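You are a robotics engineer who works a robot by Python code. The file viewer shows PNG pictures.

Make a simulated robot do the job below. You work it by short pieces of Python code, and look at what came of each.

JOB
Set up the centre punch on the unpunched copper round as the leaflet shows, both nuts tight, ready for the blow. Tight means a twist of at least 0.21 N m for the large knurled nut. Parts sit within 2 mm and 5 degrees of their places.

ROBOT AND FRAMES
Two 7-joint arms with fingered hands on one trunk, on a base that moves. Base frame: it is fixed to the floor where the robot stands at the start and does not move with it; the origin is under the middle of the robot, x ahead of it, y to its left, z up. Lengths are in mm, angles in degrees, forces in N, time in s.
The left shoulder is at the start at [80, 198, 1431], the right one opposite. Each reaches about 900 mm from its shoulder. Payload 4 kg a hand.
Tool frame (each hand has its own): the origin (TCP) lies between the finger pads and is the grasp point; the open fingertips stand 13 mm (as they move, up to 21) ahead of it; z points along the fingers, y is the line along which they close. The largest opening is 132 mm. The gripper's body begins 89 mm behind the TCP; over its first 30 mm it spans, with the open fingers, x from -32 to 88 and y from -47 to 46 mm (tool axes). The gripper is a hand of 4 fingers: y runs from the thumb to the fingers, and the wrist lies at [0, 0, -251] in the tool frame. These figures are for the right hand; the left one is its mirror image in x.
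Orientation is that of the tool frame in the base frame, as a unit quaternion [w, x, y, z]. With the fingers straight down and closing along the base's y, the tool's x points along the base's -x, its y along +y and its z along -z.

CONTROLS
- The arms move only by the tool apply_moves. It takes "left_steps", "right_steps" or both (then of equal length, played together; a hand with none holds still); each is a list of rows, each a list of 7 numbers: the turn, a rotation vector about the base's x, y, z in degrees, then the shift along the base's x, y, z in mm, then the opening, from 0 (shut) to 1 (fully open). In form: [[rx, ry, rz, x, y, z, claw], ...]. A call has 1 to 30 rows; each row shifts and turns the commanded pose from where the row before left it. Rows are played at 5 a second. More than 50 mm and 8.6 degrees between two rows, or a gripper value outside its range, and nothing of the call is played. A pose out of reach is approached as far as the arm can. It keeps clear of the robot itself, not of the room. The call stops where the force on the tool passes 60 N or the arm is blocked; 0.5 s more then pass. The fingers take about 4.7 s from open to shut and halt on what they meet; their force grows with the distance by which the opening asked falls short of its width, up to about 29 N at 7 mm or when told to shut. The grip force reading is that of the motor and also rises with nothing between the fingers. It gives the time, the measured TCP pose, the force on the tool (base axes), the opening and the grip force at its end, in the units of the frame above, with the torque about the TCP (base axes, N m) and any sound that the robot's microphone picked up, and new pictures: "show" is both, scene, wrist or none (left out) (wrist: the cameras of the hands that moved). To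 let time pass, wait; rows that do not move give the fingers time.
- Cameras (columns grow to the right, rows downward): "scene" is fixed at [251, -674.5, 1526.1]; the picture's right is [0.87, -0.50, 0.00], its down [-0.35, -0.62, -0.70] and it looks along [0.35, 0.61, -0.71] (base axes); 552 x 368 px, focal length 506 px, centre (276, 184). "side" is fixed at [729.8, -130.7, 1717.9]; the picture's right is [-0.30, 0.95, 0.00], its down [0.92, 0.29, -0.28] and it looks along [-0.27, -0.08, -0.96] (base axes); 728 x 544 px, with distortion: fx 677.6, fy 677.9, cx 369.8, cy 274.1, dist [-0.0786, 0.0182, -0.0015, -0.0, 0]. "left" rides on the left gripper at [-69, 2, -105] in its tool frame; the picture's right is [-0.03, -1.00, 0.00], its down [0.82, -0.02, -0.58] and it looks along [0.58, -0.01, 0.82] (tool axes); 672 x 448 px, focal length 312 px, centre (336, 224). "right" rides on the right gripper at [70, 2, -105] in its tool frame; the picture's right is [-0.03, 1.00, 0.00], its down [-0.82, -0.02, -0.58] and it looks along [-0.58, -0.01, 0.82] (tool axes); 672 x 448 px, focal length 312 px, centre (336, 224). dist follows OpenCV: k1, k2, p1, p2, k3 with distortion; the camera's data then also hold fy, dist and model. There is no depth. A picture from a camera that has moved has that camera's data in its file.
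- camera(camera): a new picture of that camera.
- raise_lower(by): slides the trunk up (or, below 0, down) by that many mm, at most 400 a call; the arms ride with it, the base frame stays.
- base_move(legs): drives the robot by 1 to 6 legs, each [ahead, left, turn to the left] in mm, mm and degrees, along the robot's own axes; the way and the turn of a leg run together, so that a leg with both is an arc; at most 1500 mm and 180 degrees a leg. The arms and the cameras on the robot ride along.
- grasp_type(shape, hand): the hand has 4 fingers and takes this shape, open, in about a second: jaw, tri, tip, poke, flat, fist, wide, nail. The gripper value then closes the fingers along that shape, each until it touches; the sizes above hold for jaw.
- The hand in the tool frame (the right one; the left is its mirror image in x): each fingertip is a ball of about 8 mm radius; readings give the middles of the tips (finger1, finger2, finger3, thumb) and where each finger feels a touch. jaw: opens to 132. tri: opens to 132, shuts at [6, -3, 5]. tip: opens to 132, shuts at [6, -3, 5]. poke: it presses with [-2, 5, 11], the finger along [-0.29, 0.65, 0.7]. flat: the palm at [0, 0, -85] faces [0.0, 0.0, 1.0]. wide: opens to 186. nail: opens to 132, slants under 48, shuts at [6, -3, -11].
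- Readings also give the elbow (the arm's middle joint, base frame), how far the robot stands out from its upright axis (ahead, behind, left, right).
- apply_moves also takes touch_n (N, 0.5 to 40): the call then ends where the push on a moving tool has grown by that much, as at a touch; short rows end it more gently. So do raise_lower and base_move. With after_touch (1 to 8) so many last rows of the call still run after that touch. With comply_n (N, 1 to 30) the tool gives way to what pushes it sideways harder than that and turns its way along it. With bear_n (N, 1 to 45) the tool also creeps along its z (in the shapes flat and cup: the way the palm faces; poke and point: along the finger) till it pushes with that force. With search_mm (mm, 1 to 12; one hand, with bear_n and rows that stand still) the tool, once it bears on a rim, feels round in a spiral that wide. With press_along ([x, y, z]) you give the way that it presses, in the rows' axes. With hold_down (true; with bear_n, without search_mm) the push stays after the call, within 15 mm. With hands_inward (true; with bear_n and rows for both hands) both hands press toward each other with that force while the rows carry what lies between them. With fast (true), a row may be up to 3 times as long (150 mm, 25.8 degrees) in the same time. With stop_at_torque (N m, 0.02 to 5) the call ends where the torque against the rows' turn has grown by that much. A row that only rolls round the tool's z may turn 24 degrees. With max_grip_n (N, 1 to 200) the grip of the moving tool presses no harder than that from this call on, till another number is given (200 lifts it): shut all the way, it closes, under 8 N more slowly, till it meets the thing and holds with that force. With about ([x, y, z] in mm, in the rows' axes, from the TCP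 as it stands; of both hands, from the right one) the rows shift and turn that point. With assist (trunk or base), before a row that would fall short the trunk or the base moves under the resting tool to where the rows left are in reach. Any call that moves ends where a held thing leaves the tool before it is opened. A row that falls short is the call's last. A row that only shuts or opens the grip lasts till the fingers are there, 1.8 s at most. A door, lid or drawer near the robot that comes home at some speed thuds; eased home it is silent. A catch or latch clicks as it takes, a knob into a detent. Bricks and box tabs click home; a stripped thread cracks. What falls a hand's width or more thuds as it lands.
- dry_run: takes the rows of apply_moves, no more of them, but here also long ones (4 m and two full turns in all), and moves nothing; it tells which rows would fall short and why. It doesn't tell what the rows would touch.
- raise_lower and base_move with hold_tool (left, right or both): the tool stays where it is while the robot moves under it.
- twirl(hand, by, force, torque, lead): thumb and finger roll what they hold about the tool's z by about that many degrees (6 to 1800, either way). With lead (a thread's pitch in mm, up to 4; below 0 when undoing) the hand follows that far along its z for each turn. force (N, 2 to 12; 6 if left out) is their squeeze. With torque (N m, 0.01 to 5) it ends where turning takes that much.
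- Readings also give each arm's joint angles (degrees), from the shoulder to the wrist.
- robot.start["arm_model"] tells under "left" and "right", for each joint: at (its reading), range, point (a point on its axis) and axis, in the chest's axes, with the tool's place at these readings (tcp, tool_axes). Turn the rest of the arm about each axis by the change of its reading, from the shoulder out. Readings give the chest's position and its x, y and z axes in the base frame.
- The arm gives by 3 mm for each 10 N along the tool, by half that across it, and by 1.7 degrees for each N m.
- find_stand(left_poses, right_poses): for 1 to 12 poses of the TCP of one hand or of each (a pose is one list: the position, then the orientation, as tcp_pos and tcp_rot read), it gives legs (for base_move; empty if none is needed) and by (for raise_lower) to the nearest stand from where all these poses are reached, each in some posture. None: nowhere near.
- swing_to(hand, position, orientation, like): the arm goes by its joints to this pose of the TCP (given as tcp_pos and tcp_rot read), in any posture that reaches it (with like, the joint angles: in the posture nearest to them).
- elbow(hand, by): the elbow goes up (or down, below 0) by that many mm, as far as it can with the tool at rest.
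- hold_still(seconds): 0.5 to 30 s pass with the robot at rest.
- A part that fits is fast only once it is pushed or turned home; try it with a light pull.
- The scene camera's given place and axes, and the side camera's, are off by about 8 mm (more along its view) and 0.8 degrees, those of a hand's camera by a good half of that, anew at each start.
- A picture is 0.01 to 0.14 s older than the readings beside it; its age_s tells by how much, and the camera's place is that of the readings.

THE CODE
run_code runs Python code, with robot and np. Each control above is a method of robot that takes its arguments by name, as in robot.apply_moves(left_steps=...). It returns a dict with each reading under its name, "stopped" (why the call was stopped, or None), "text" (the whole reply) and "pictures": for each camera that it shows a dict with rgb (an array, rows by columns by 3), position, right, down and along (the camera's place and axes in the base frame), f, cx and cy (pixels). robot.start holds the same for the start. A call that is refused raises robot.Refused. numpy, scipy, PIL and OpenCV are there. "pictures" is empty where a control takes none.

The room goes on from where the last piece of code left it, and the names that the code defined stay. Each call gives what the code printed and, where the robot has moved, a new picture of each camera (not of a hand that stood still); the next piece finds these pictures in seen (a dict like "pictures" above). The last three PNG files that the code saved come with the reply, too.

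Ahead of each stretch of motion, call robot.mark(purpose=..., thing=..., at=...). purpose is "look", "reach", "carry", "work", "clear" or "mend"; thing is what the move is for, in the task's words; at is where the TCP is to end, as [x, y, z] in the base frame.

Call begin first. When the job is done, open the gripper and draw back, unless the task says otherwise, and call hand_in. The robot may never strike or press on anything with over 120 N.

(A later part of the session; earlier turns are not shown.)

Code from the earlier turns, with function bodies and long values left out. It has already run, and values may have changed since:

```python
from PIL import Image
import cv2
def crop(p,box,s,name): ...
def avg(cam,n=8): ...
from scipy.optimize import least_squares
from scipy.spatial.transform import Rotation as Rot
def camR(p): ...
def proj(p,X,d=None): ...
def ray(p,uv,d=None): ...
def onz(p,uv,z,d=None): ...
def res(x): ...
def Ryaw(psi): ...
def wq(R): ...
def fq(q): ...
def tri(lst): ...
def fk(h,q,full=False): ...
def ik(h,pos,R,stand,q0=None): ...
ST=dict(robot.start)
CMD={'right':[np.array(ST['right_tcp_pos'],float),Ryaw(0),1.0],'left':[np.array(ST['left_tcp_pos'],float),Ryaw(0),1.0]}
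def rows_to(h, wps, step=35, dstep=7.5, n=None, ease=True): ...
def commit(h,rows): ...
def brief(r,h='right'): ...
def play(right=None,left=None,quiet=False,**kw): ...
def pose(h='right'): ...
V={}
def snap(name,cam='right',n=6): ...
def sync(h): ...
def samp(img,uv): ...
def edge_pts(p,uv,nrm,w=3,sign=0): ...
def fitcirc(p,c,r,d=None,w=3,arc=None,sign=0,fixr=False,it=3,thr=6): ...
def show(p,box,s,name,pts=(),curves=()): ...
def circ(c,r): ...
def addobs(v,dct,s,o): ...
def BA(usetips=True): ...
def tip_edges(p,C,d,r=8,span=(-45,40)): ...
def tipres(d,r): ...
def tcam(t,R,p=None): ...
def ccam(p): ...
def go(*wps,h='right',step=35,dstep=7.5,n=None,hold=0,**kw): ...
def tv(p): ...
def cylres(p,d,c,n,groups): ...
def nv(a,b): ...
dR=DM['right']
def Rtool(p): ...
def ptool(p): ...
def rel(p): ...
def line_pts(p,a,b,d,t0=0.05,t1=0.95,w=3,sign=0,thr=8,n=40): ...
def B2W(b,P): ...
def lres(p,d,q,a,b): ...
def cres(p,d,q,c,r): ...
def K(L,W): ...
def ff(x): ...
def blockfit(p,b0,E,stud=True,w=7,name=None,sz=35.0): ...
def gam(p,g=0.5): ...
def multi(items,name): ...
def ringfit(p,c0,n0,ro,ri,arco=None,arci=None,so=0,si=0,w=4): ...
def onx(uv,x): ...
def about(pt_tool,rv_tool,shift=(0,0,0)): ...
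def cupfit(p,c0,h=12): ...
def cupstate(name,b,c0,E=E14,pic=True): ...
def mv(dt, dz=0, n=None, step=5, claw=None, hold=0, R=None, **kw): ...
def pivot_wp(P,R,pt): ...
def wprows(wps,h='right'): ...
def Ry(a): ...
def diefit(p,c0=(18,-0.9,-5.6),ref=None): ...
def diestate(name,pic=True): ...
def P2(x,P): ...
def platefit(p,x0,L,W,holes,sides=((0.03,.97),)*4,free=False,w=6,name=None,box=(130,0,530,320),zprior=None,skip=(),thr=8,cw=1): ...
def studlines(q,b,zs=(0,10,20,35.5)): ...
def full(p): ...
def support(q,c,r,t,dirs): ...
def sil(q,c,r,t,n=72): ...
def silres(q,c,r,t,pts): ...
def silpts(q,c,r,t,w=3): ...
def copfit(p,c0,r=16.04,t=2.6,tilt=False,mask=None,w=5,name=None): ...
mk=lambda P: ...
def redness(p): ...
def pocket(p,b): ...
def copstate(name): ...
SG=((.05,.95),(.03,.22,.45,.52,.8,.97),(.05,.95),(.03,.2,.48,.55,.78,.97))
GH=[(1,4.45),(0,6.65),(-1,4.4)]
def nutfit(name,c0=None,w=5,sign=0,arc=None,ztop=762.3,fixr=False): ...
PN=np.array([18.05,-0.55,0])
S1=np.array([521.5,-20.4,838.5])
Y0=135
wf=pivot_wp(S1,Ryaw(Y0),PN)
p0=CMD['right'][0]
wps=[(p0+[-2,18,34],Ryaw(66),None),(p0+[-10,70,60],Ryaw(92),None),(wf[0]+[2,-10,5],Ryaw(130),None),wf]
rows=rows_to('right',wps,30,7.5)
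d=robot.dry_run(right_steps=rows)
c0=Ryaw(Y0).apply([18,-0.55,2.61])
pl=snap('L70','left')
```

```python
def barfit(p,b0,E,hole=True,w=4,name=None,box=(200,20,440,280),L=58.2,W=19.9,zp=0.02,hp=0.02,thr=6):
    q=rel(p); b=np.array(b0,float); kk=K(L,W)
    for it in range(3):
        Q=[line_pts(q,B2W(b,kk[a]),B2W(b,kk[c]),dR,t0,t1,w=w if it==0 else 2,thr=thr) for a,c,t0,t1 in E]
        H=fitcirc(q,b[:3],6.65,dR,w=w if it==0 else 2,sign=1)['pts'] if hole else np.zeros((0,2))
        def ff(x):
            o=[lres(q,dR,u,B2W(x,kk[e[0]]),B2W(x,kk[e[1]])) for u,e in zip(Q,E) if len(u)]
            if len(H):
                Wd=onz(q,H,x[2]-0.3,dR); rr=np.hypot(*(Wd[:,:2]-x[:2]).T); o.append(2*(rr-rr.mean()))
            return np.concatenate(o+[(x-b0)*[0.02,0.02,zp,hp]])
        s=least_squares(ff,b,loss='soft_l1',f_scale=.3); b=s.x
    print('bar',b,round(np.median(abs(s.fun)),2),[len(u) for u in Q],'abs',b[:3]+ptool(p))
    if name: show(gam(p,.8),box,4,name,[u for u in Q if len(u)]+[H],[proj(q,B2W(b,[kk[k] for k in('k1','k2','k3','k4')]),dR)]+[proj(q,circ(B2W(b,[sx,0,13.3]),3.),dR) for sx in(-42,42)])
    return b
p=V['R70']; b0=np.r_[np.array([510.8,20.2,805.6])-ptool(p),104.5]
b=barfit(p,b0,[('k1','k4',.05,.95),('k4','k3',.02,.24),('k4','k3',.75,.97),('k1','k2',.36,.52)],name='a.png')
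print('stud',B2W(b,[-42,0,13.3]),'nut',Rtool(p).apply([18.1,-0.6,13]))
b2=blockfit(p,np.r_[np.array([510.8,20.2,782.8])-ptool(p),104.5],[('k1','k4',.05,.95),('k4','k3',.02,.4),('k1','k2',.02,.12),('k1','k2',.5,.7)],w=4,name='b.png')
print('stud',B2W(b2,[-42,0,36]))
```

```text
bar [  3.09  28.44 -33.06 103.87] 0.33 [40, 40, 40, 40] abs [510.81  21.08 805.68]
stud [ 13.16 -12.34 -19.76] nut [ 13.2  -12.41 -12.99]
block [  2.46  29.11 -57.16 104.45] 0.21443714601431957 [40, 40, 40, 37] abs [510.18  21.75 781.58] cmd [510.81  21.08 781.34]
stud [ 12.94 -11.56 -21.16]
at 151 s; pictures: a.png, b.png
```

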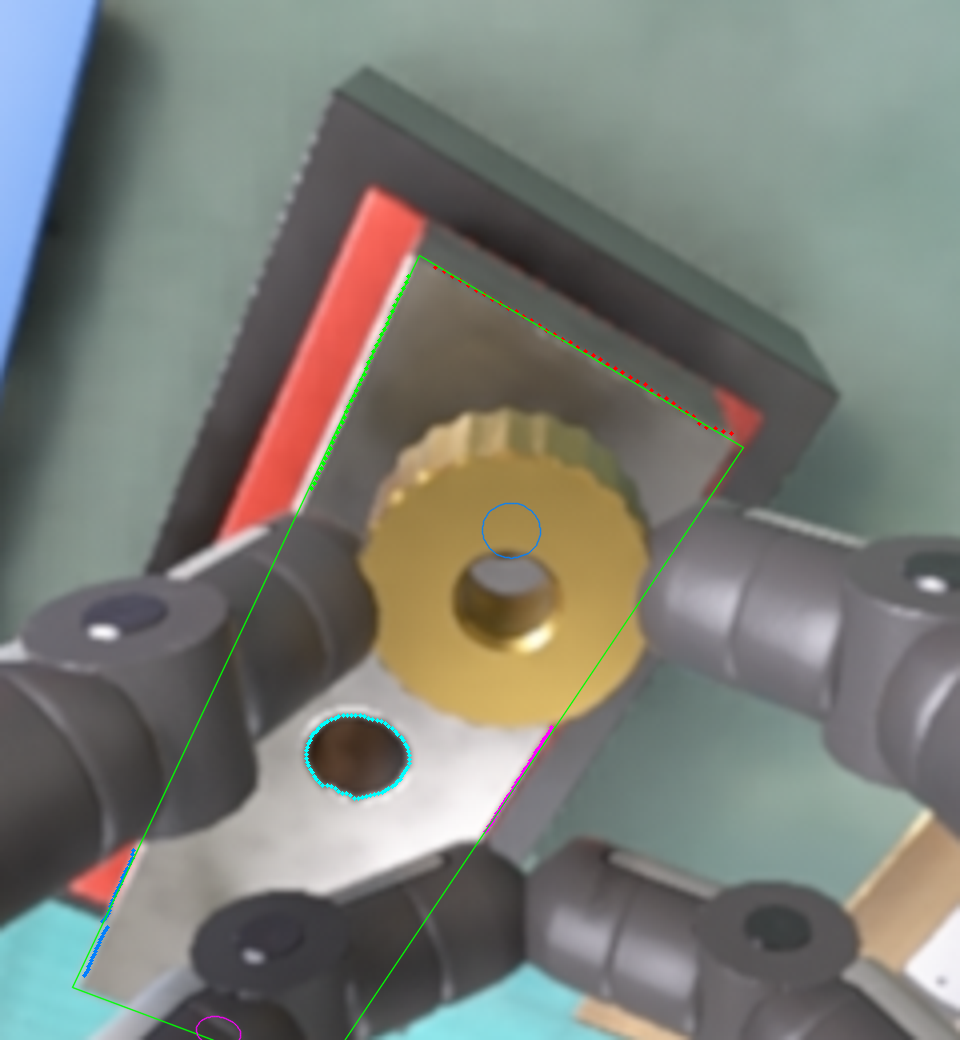

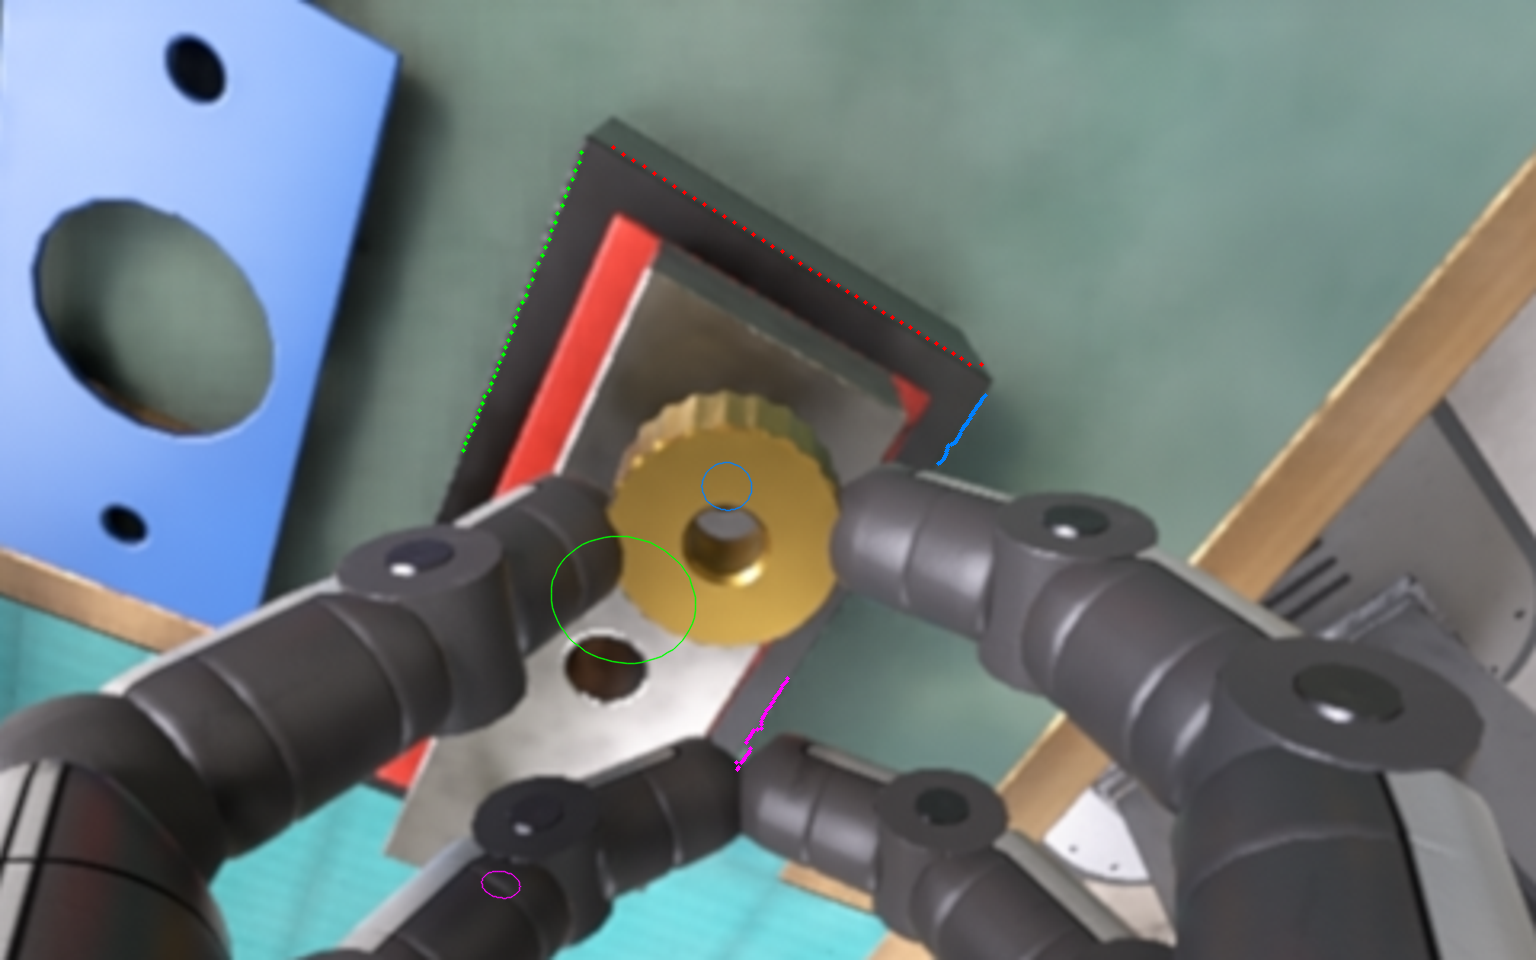

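```python
rows=[[0,0,0,-0.05,0.15,-2.5,0.11]]*2+[[0,0,0,0,0,-1.0,0.11]]*8
pre=CMD['right'][0].copy()
r=play(right=rows,touch_n=2.0)
f=nutfit('R71',c0=Ryaw(Y0).apply([18,-0.55,2.61]))
def leftview(name,out='c.png',box=(290,372,380,432),s=12):
    pl=snap(name,'left'); im=Image.fromarray(gam(pl,.8)['rgb']).crop(box).rotate(180); im.resize((im.width*s,im.height*s),Image.BICUBIC).save(out)
leftview('L71')
p=V['R71']; b=barfit(p,np.r_[np.array([510.8,21,805.6])-ptool(p),104.2],[('k1','k4',.05,.95),('k4','k3',.02,.2),('k1','k2',.4,.55)],name='b.png')
print('stud',B2W(b,[-42,0,13.3]),'nut',Rtool(p).apply([18.1,-0.6,13]))
```

```text
clock: 153.2
right_tcp_pos: [506.6, -7.4, 831.7]
right_tcp_rot: [-0.001, 0.925, -0.38, -0.001]
right_ft_force: [0.4, -0.3, 0.0]
right_torque: [0.04, 0.01, 0.0]
right_gripper_width: 20.7
right_grasp_force: 10.2
right_shape: jaw
right_fingertips: [[17.4, 18.8, 5.1], [-18.4, 5.4, 1.1], [-18.2, -6.3, 2.3], [18.3, -19.4, 4.8]]
right_touch: [[17.5, 13.3, 4.1], -, -, [18.8, -13.5, 5.0]]
right_joint angles: [-23.9, 0.2, 61.5, 47.6, 54.6, -140.8, -146.9]
right joints allow a turn about the tool's z of: [330.0, -40.0]
chest position: [1.7, 0.4, 1232.2]
stops so far: 1
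stopped in row 7 (right hand): the force on the tool changed by as much as was asked; the commanded pose now lies on the row's line, as far along as the tool got
STOPPED: stopped in row 7 (right hand): the force on the tool changed by as much as was asked; the commanded pose now lies on the row's line, as far along as the tool got
tcp [507.11  -7.72 831.57] nut rel [ 13.23 -12.66  -2.61] tool [18.31 -0.29  2.57] r 14.086581787306406 0.18759914772716613
bar [  3.04  29.12 -25.67 103.76] 0.33 [40, 40, 28] abs [510.16  21.4  805.9 ]
stud [ 13.03 -11.68 -12.37] nut [ 13.28 -12.27 -13.04]
at 153 s; pictures: scene, right, side, a.png, c.png, b.png
```

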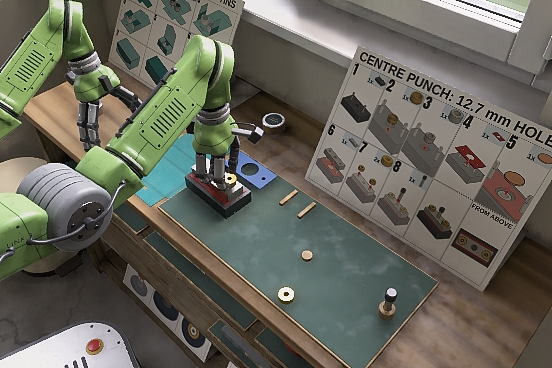

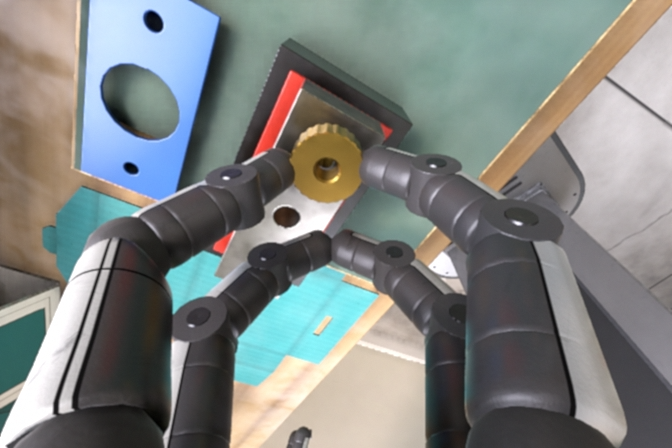

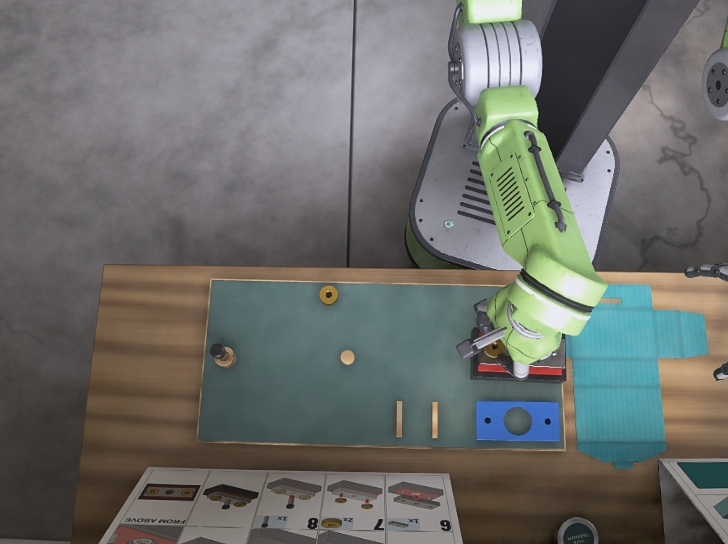

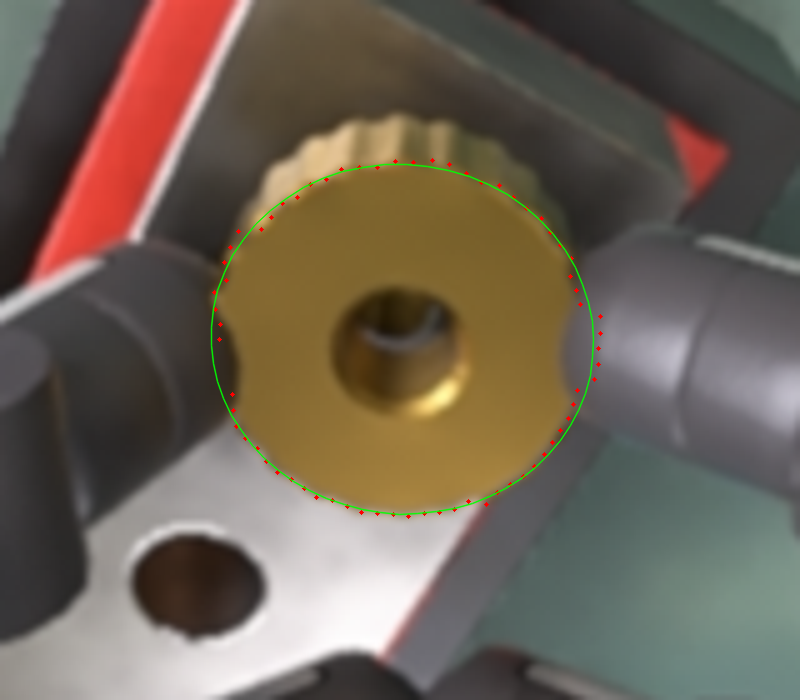

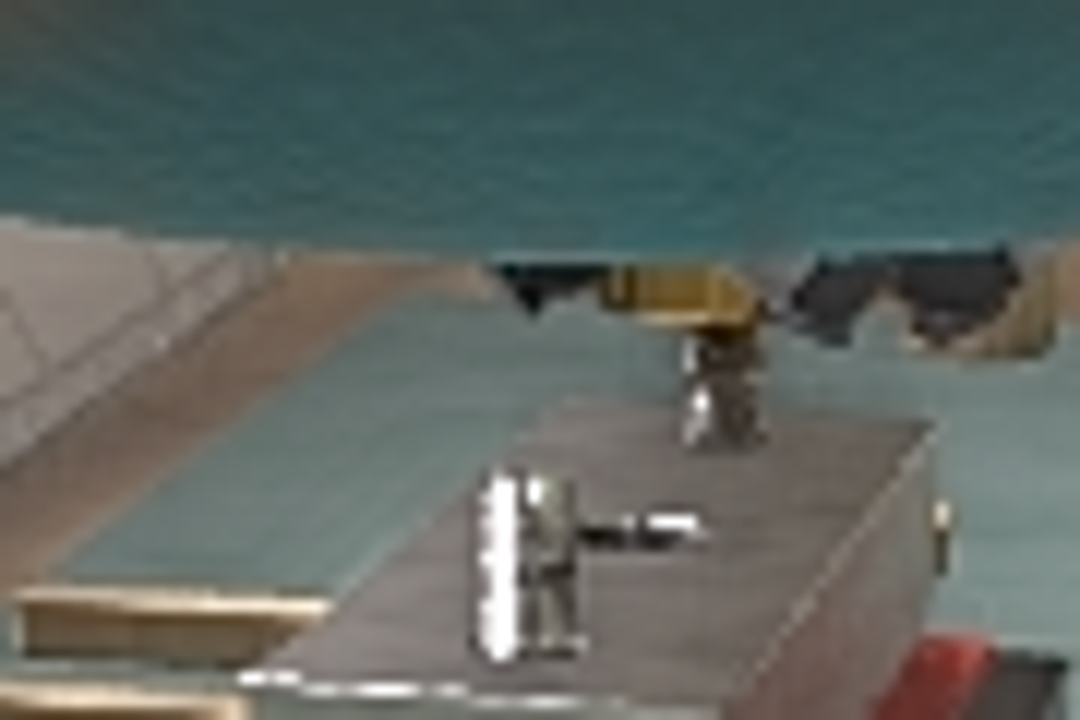

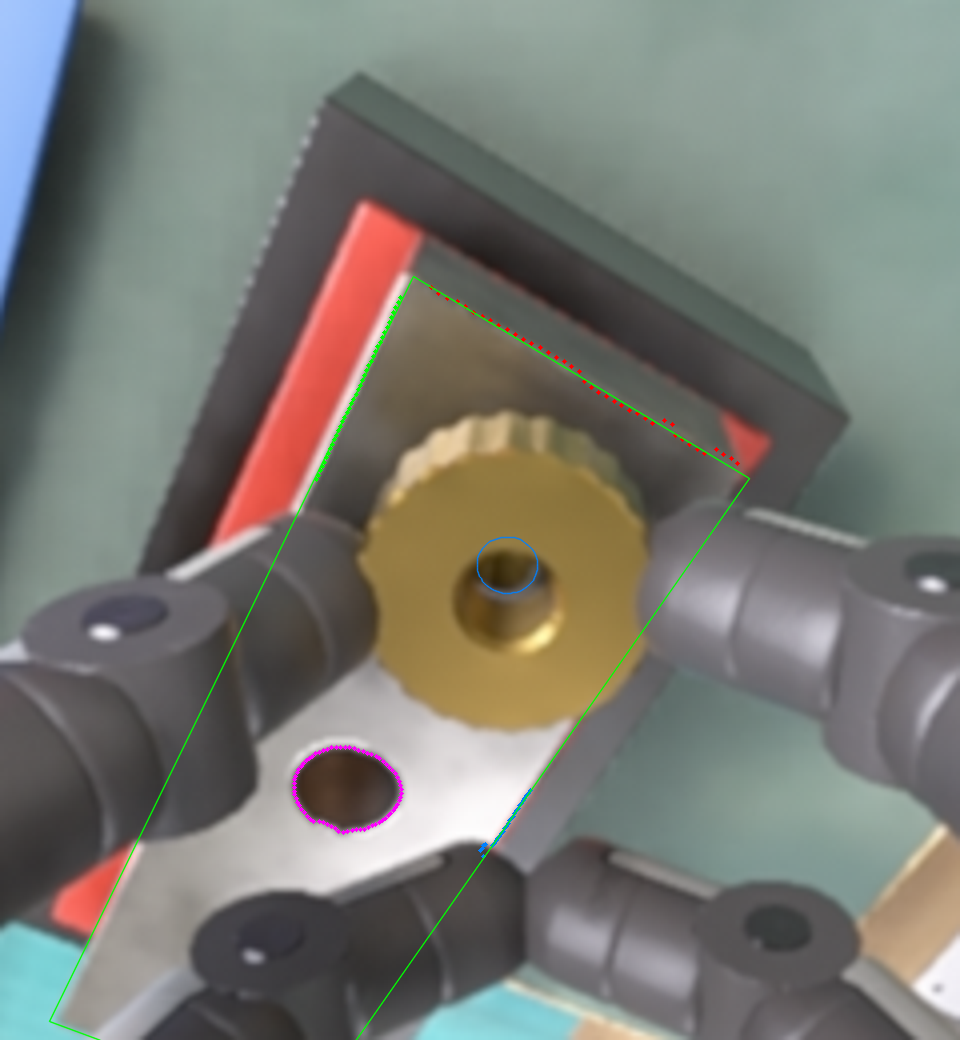

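```python
CMD['right'][0][2]=831.5
def yawnow():
    v=CMD['right'][1].apply([-1,0,0]); return np.degrees(np.arctan2(v[1],v[0]))
YAW=[135.0]
def orbit(rows,pt=None,quiet=False,**kw):
    # rows turn and shift the nut's axis
    pt=PN if pt is None else pt
    p0,R0,_=CMD['right']; a=R0.apply(pt); P=p0+a
    r=robot.apply_moves(right_steps=[[float(v) for v in w] for w in rows],about=[float(v) for v in a],**kw)
    A=np.array(rows,float); YAW[0]+=A[:,2].sum(); R1=Ryaw(YAW[0]); P=P+A[:,3:6].sum(0)
    CMD['right']=[P-R1.apply(pt),R1,rows[-1][6]]; ST.update(r)
    if not quiet or r['stopped']: brief(r)
    return r
robot.mark(purpose='work',thing='first knurled nut',at=[521.,-20.,820.])
try:
    r=orbit([[0,0,-a,0,0,0,0.11] for a in [0,4,8,12,16,16,16,16,16,10,6]],bear_n=3,stop_at_torque=0.12)
except robot.Refused as e: print(e)
f=nutfit('R72',c0=CMD['right'][1].apply([18,-0.55,2.61])); leftview('L72')
```

```text
row 4 steps farther than a row can; nothing moved
tcp [507.11  -7.72 831.57] nut rel [ 13.21 -12.67  -2.61] tool [18.31 -0.27  2.57] r 14.081876000694525 0.20787432314247223
at 153 s; pictures: scene, side, a.png, c.png
```

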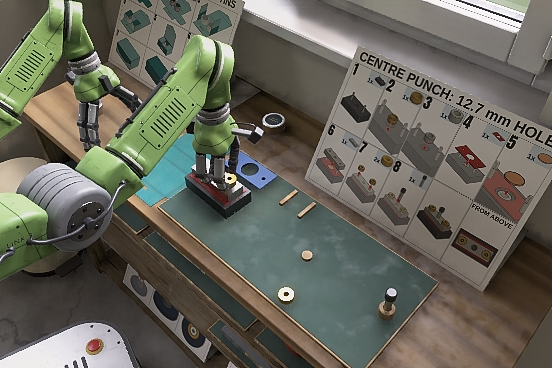

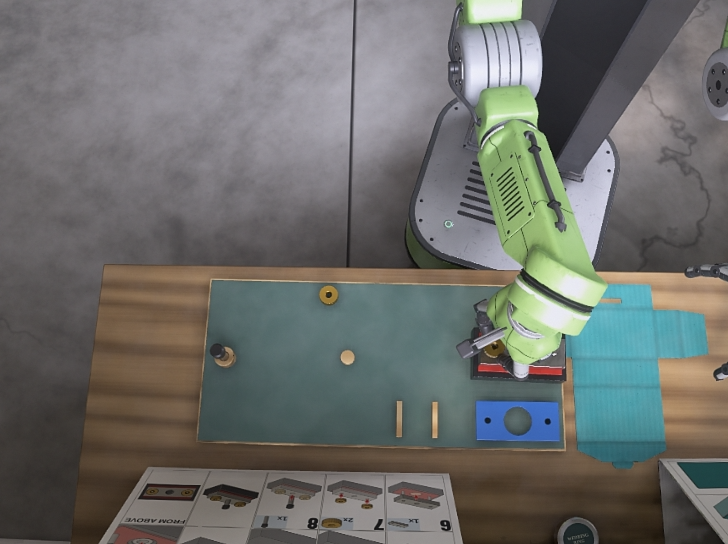

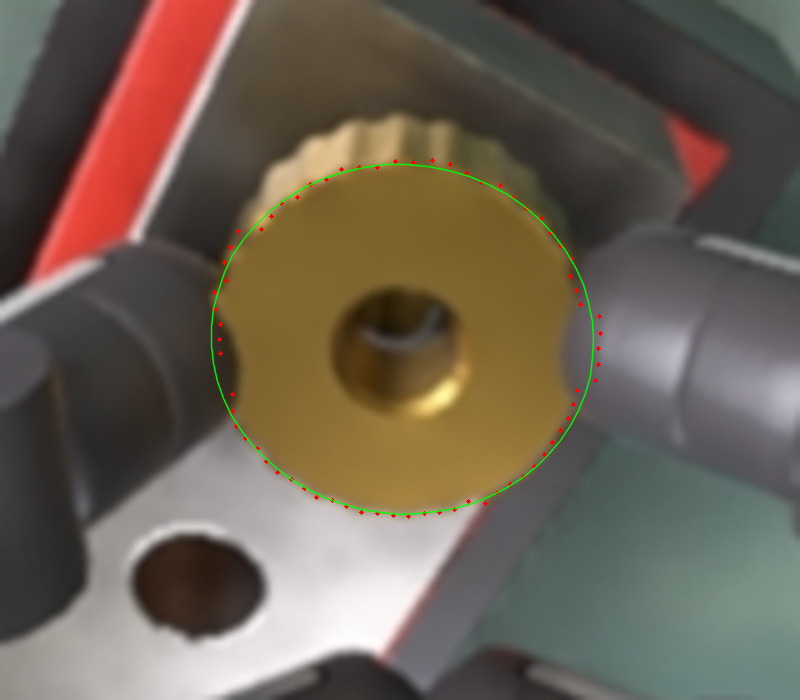

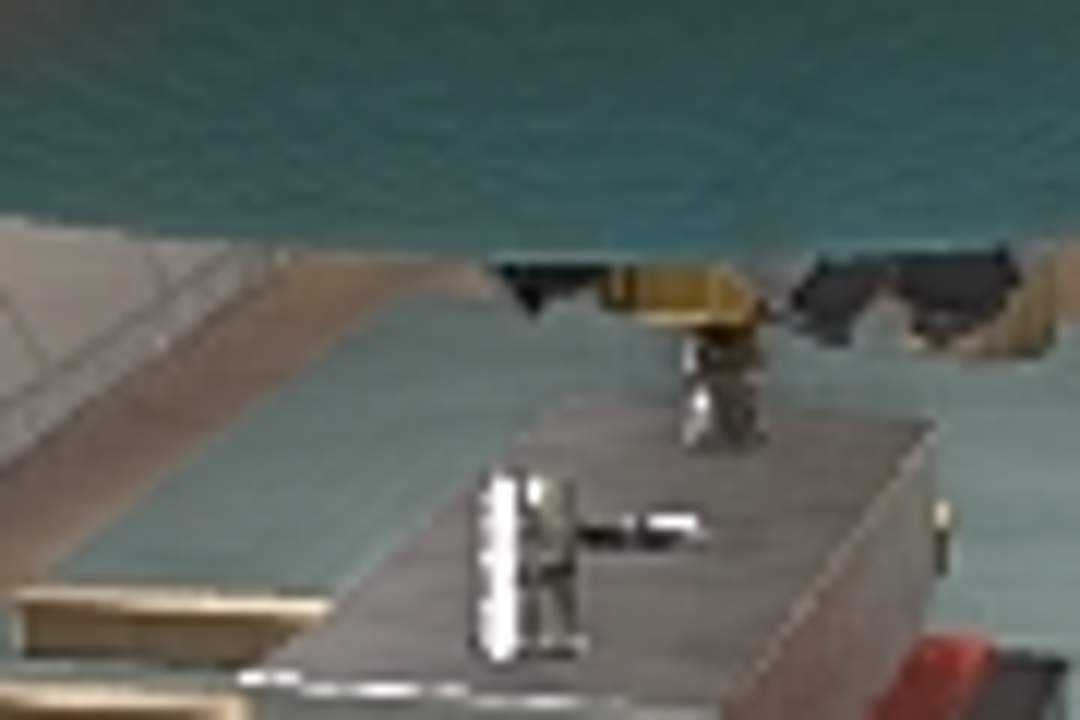

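```python
box=(280,112,372,210)
ims=[np.array(Image.fromarray(gam(V[k],.8)['rgb']).crop(box).resize((92*7,98*7),Image.BICUBIC)) for k in('R70','R72')]
im=np.hstack(ims).copy()
for y in range(0,686,70): cv2.line(im,(0,y),(1288,y),(0,255,255),1)
Image.fromarray(im).save('a.png')
for k in('R69','R70','R72'):
    a=V[k]['rgb'].astype(float); yb=(a[:,:,0]-a[:,:,2])[:,321:331].mean(1)
    print(k,np.round(yb[118:138]),np.round(yb[153:186]),np.round(yb[198:208]))
t=tv(V['R70'])
for ang in(0,3):
    Rr=Rot.from_euler('y',ang,degrees=True)
    print(proj(t,Rr.apply([[14,0,8],[14,0,-2.4],[4.8,0,-2.4],[-4.8,0,-2.4],[-14,0,-2.4],[-4,0,7.2]])+[18.1,-.6,5],dR)[:,1])
```

```text
R69 [ -6.  -6.  -6.  -4.   1.   8.  16.  22.  24.  25.  26.  27.  30.  40.  56.  76.  97. 113. 123. 127.] [136. 134. 130. 124. 108.  76.  39.  12.   0.  -2.  -2.  -2.  -0.   3.  11.  23.  35.  43.  48.  51.  53.  56.  60.  64.  70.  77.  84.  83.  67.
  42.  16.   2.   1.] [ 0.  1.  1.  9. 17. 20. 18. 13.  8.  4.]
R70 [20. 19. 21. 26. 37. 50. 60. 65. 68. 68. 69. 70. 71. 76. 82. 88. 92. 92. 90. 89.] [ 94.  94.  94.  88.  73.  49.  25.   9.   4.   3.   3.   3.   3.   7.  15.  28.  42.  51.  54.  54.  53.  53.  54.  55.  59.  66.  77.  90.  99.
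 108. 114. 117. 118.] [122. 117. 101.  70.  37.  15.   7.   6.   6.   5.]
R72 [27. 25. 24. 26. 32. 43. 56. 64. 68. 69. 69. 68. 71. 75. 82. 86. 86. 84. 81. 80.] [81. 81. 80. 75. 66. 55. 46. 41. 39. 37. 36. 32. 27. 19. 13. 14. 23. 36. 46. 52. 54. 55. 56. 58. 60. 64. 72. 82. 90. 95. 98. 98. 98.] [101. 100.  94.  78.  51.  25.  10.   5.   4.   4.]
[123.88 133.56 158.6  182.31 203.03 169.26]
[123.44 134.71 159.23 182.28 202.28 168.18]
at 153 s; pictures: a.png
```

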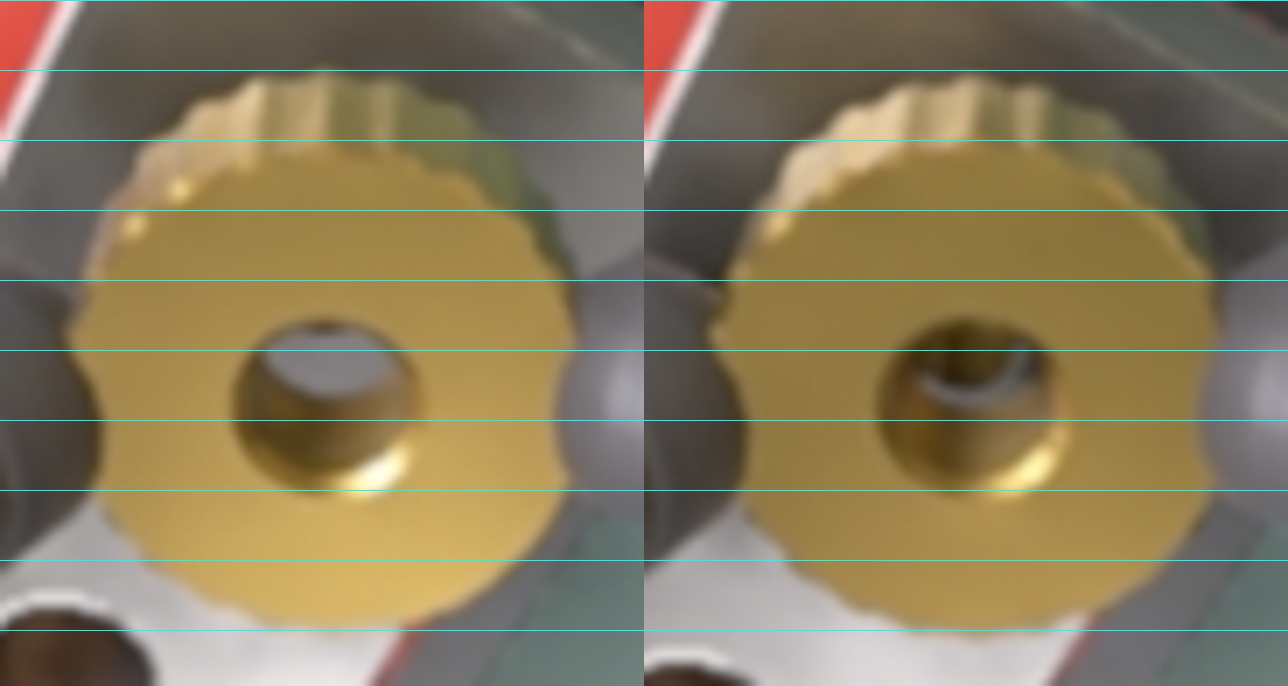

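```python
rows=[[0,0,-a,0,0,0,0.11] for a in [2,5]+[8.4]*13+[3.8]]
rows[0][3:5]=[-0.3,0.5]
r=orbit(rows,bear_n=3,stop_at_torque=0.15)
f=nutfit('R73',c0=CMD['right'][1].apply([18,-0.55,2.61])); leftview('L73'); print(CMD['right'][0],YAW)
```

```text
clock: 156.8
right_tcp_pos: [538.0, -13.9, 822.9]
right_tcp_rot: [0.002, -0.13, 0.992, -0.002]
right_ft_force: [2.0, 1.0, 2.9]
right_torque: [0.0, 0.07, 0.02]
right_gripper_width: 20.8
right_grasp_force: 9.4
right_shape: jaw
right_fingertips: [[17.4, 18.8, 5.1], [-18.4, 5.4, 1.1], [-18.2, -6.3, 2.3], [18.3, -19.4, 4.8]]
right_touch: [[18.1, 12.7, 5.0], -, -, [17.8, -14.5, 4.5]]
right_joint angles: [-21.8, 4.0, 72.0, 23.6, 42.7, -123.4, -40.2]
right joints allow a turn about the tool's z of: [220.0, -150.0]
chest position: [2.0, 0.3, 1232.3]
stops so far: 1
tcp [539.34 -14.61 822.82] nut rel [-16.28  -4.84  -2.61] tool [16.98 -0.48  2.55] r 13.921144939324364 0.06765973477923204
[538.39 -14.4  831.5 ] [np.float64(15.0)]
at 157 s; pictures: scene, right, side, a.png, c.png
```

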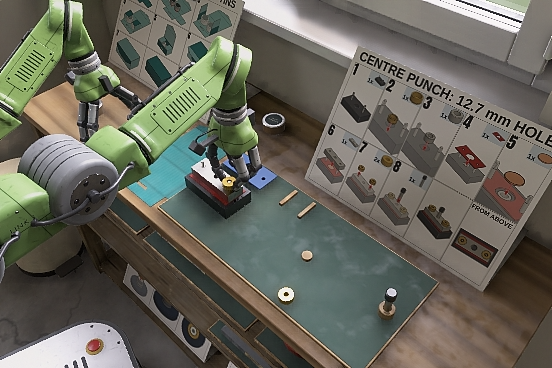

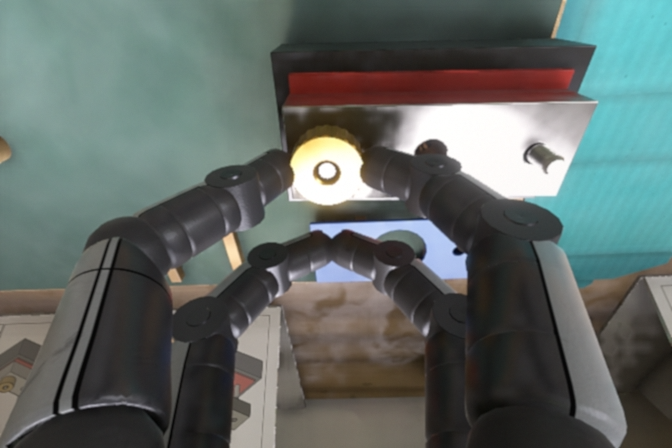

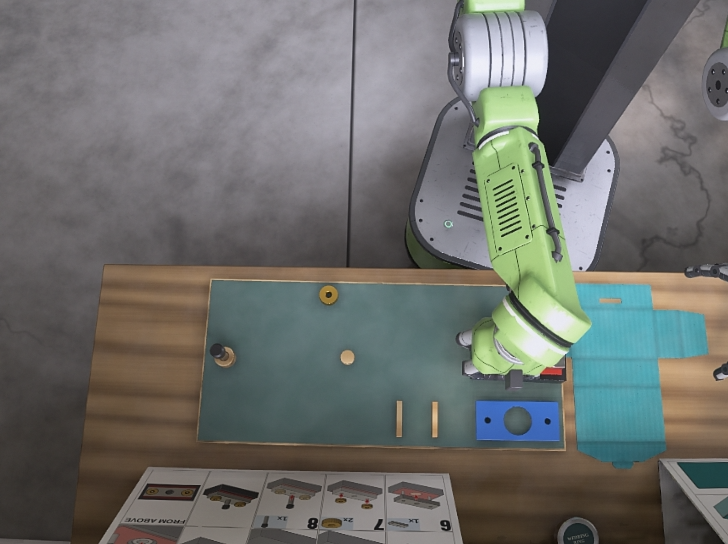

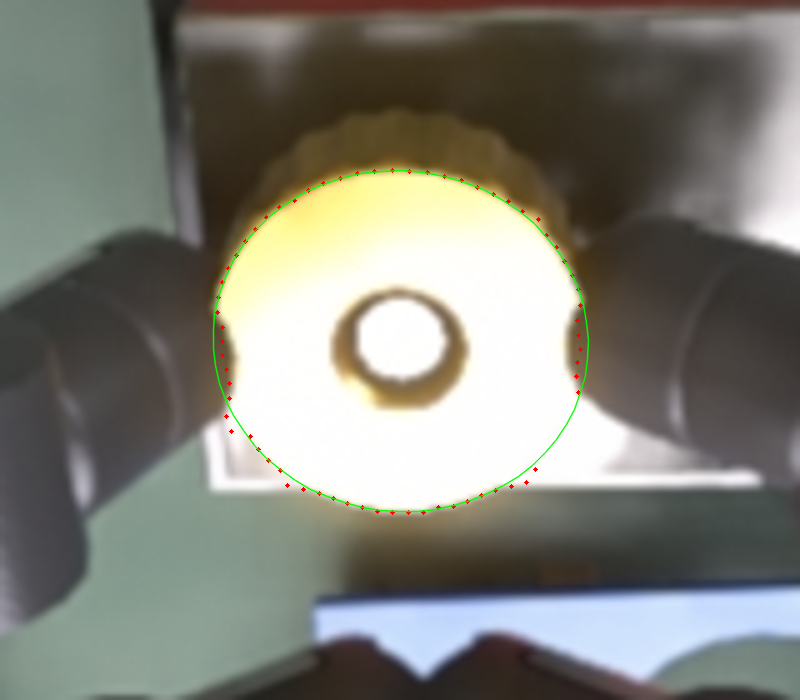

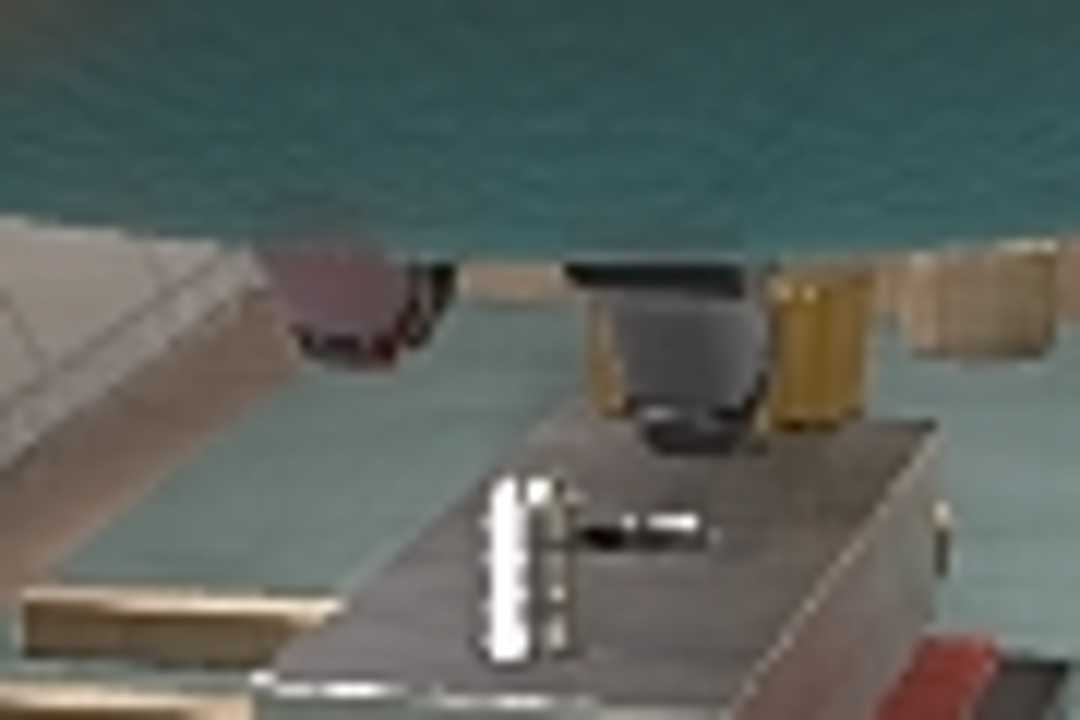

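```python
CMD['right'][0][2]=822.3
rows=[[0,0,-a,0,0,0,0.11] for a in [4]+[8.4]*23+[2.8]]
rows[0][3:5]=[0.6,0.3]
r=orbit(rows,bear_n=2.5,stop_at_torque=0.2)
f=nutfit('R74',c0=CMD['right'][1].apply([18,-0.55,2.61])); leftview('L74'); print(CMD['right'][0],YAW)
```

```text
clock: 162.3
right_tcp_pos: [502.8, -18.3, 821.7]
right_tcp_rot: [-0.001, 0.999, -0.042, 0.0]
right_ft_force: [-0.8, 0.4, 1.5]
right_torque: [0.01, -0.04, 0.01]
right_gripper_width: 20.8
right_grasp_force: 9.6
right_shape: jaw
right_fingertips: [[17.4, 18.8, 5.1], [-18.4, 5.4, 1.1], [-18.2, -6.3, 2.3], [18.3, -19.4, 4.8]]
right_touch: [[18.0, 12.4, 5.0], -, -, [18.3, -14.4, 5.3]]
right_joint angles: [-22.9, -5.8, 96.1, 1.2, 36.3, -111.4, 153.9]
right joints allow a turn about the tool's z of: [10.0, -360.0]
chest position: [1.4, 0.2, 1232.2]
stops so far: 1
tcp [502.77 -18.62 821.97] nut rel [17.48 -1.22 -2.61] tool [17.53 -0.25  2.6 ] r 13.667992083302726 0.18747529062954005
[503.67 -18.27 822.3 ] [np.float64(-185.00000000000003)]
at 162 s; pictures: scene, right, side, a.png, c.png
```

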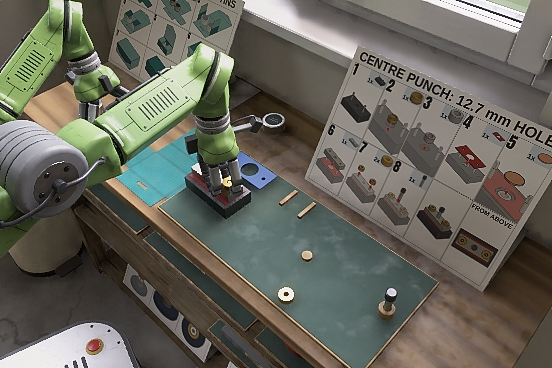

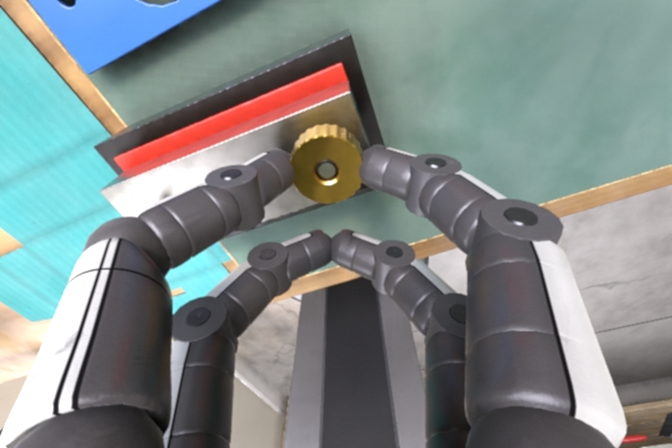

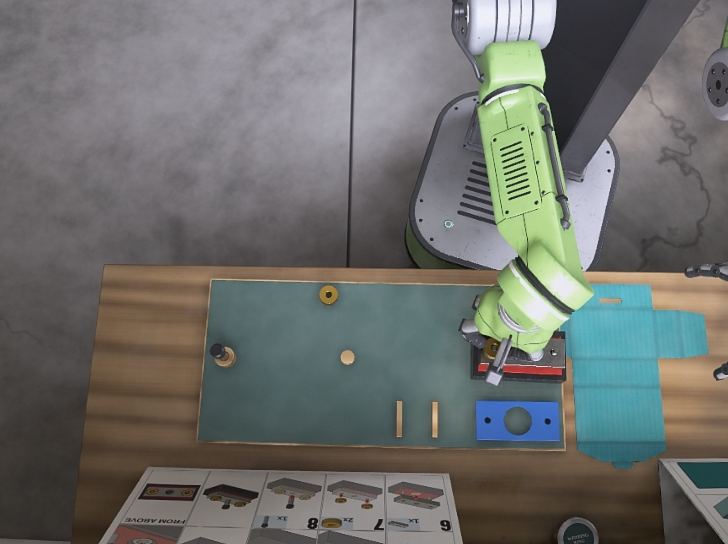

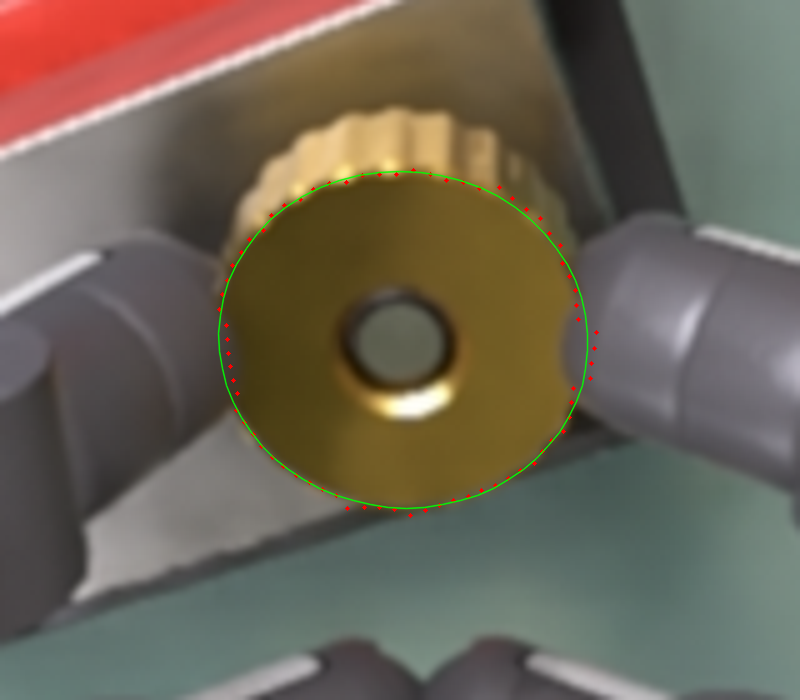

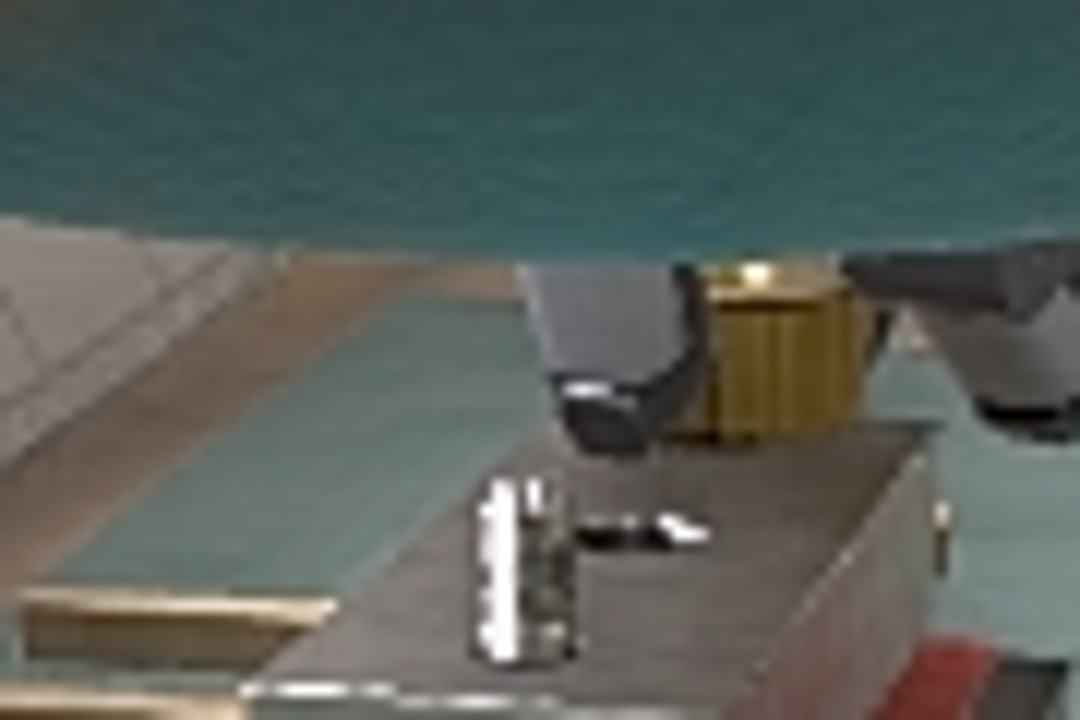

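```python
CMD['right'][0][2]=821.5
def windback(total,dz=0,dxy=(0,0),lift=2.0,claw=0.31):
    n=int(np.ceil(total/18.))+1
    w=np.ones(n+1); w[0]=w[-1]=0.3; w[1]=w[-2]=0.7; w=w/w.sum()*total
    rows=[[0,0,0,0,0,0.5,claw]]+[[0,0,a,0,0,0,claw] for a in w]
    rows[1][5]=lift-0.5; rows[-2][5]=(-lift+dz)*0.6; rows[-1][5]=(-lift+dz)*0.4; rows[-3][3:5]=dxy
    return orbit(rows,fast=True)
r=windback(320,dz=-1.2,dxy=(-0.3,-0.2))
f=nutfit('R75',ztop=819.4); leftview('L75'); print(CMD['right'][0],YAW)
```

```text
clock: 167.9
right_tcp_pos: [506.2, -8.8, 821.4]
right_tcp_rot: [-0.001, 0.925, -0.381, -0.001]
right_ft_force: [0.4, 0.5, 1.8]
right_torque: [0.06, 0.01, -0.03]
right_gripper_width: 41.9
right_grasp_force: 0.0
right_shape: jaw
right_fingertips: [[17.4, 27.9, 4.0], [-18.4, 28.1, 4.7], [-17.9, -28.4, 5.6], [18.0, -29.0, 5.2]]
right_touch: [-, -, [-23.3, -27.5, 15.2], -]
right_joint angles: [-23.9, 1.7, 56.3, 52.0, 55.5, -142.0, -145.8]
right joints allow a turn about the tool's z of: [330.0, -40.0]
chest position: [2.1, 0.7, 1229.1]
stops so far: 1
tcp [506.22  -8.4  820.63] nut rel [ 13.33 -11.03  -1.23] tool [17.23 -1.55  1.19] r 13.955523237509006 0.19975457143074848
[508.25  -7.13 820.3 ] [np.float64(134.99999999999997)]
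at 168 s; pictures: scene, right, side, a.png, c.png
```

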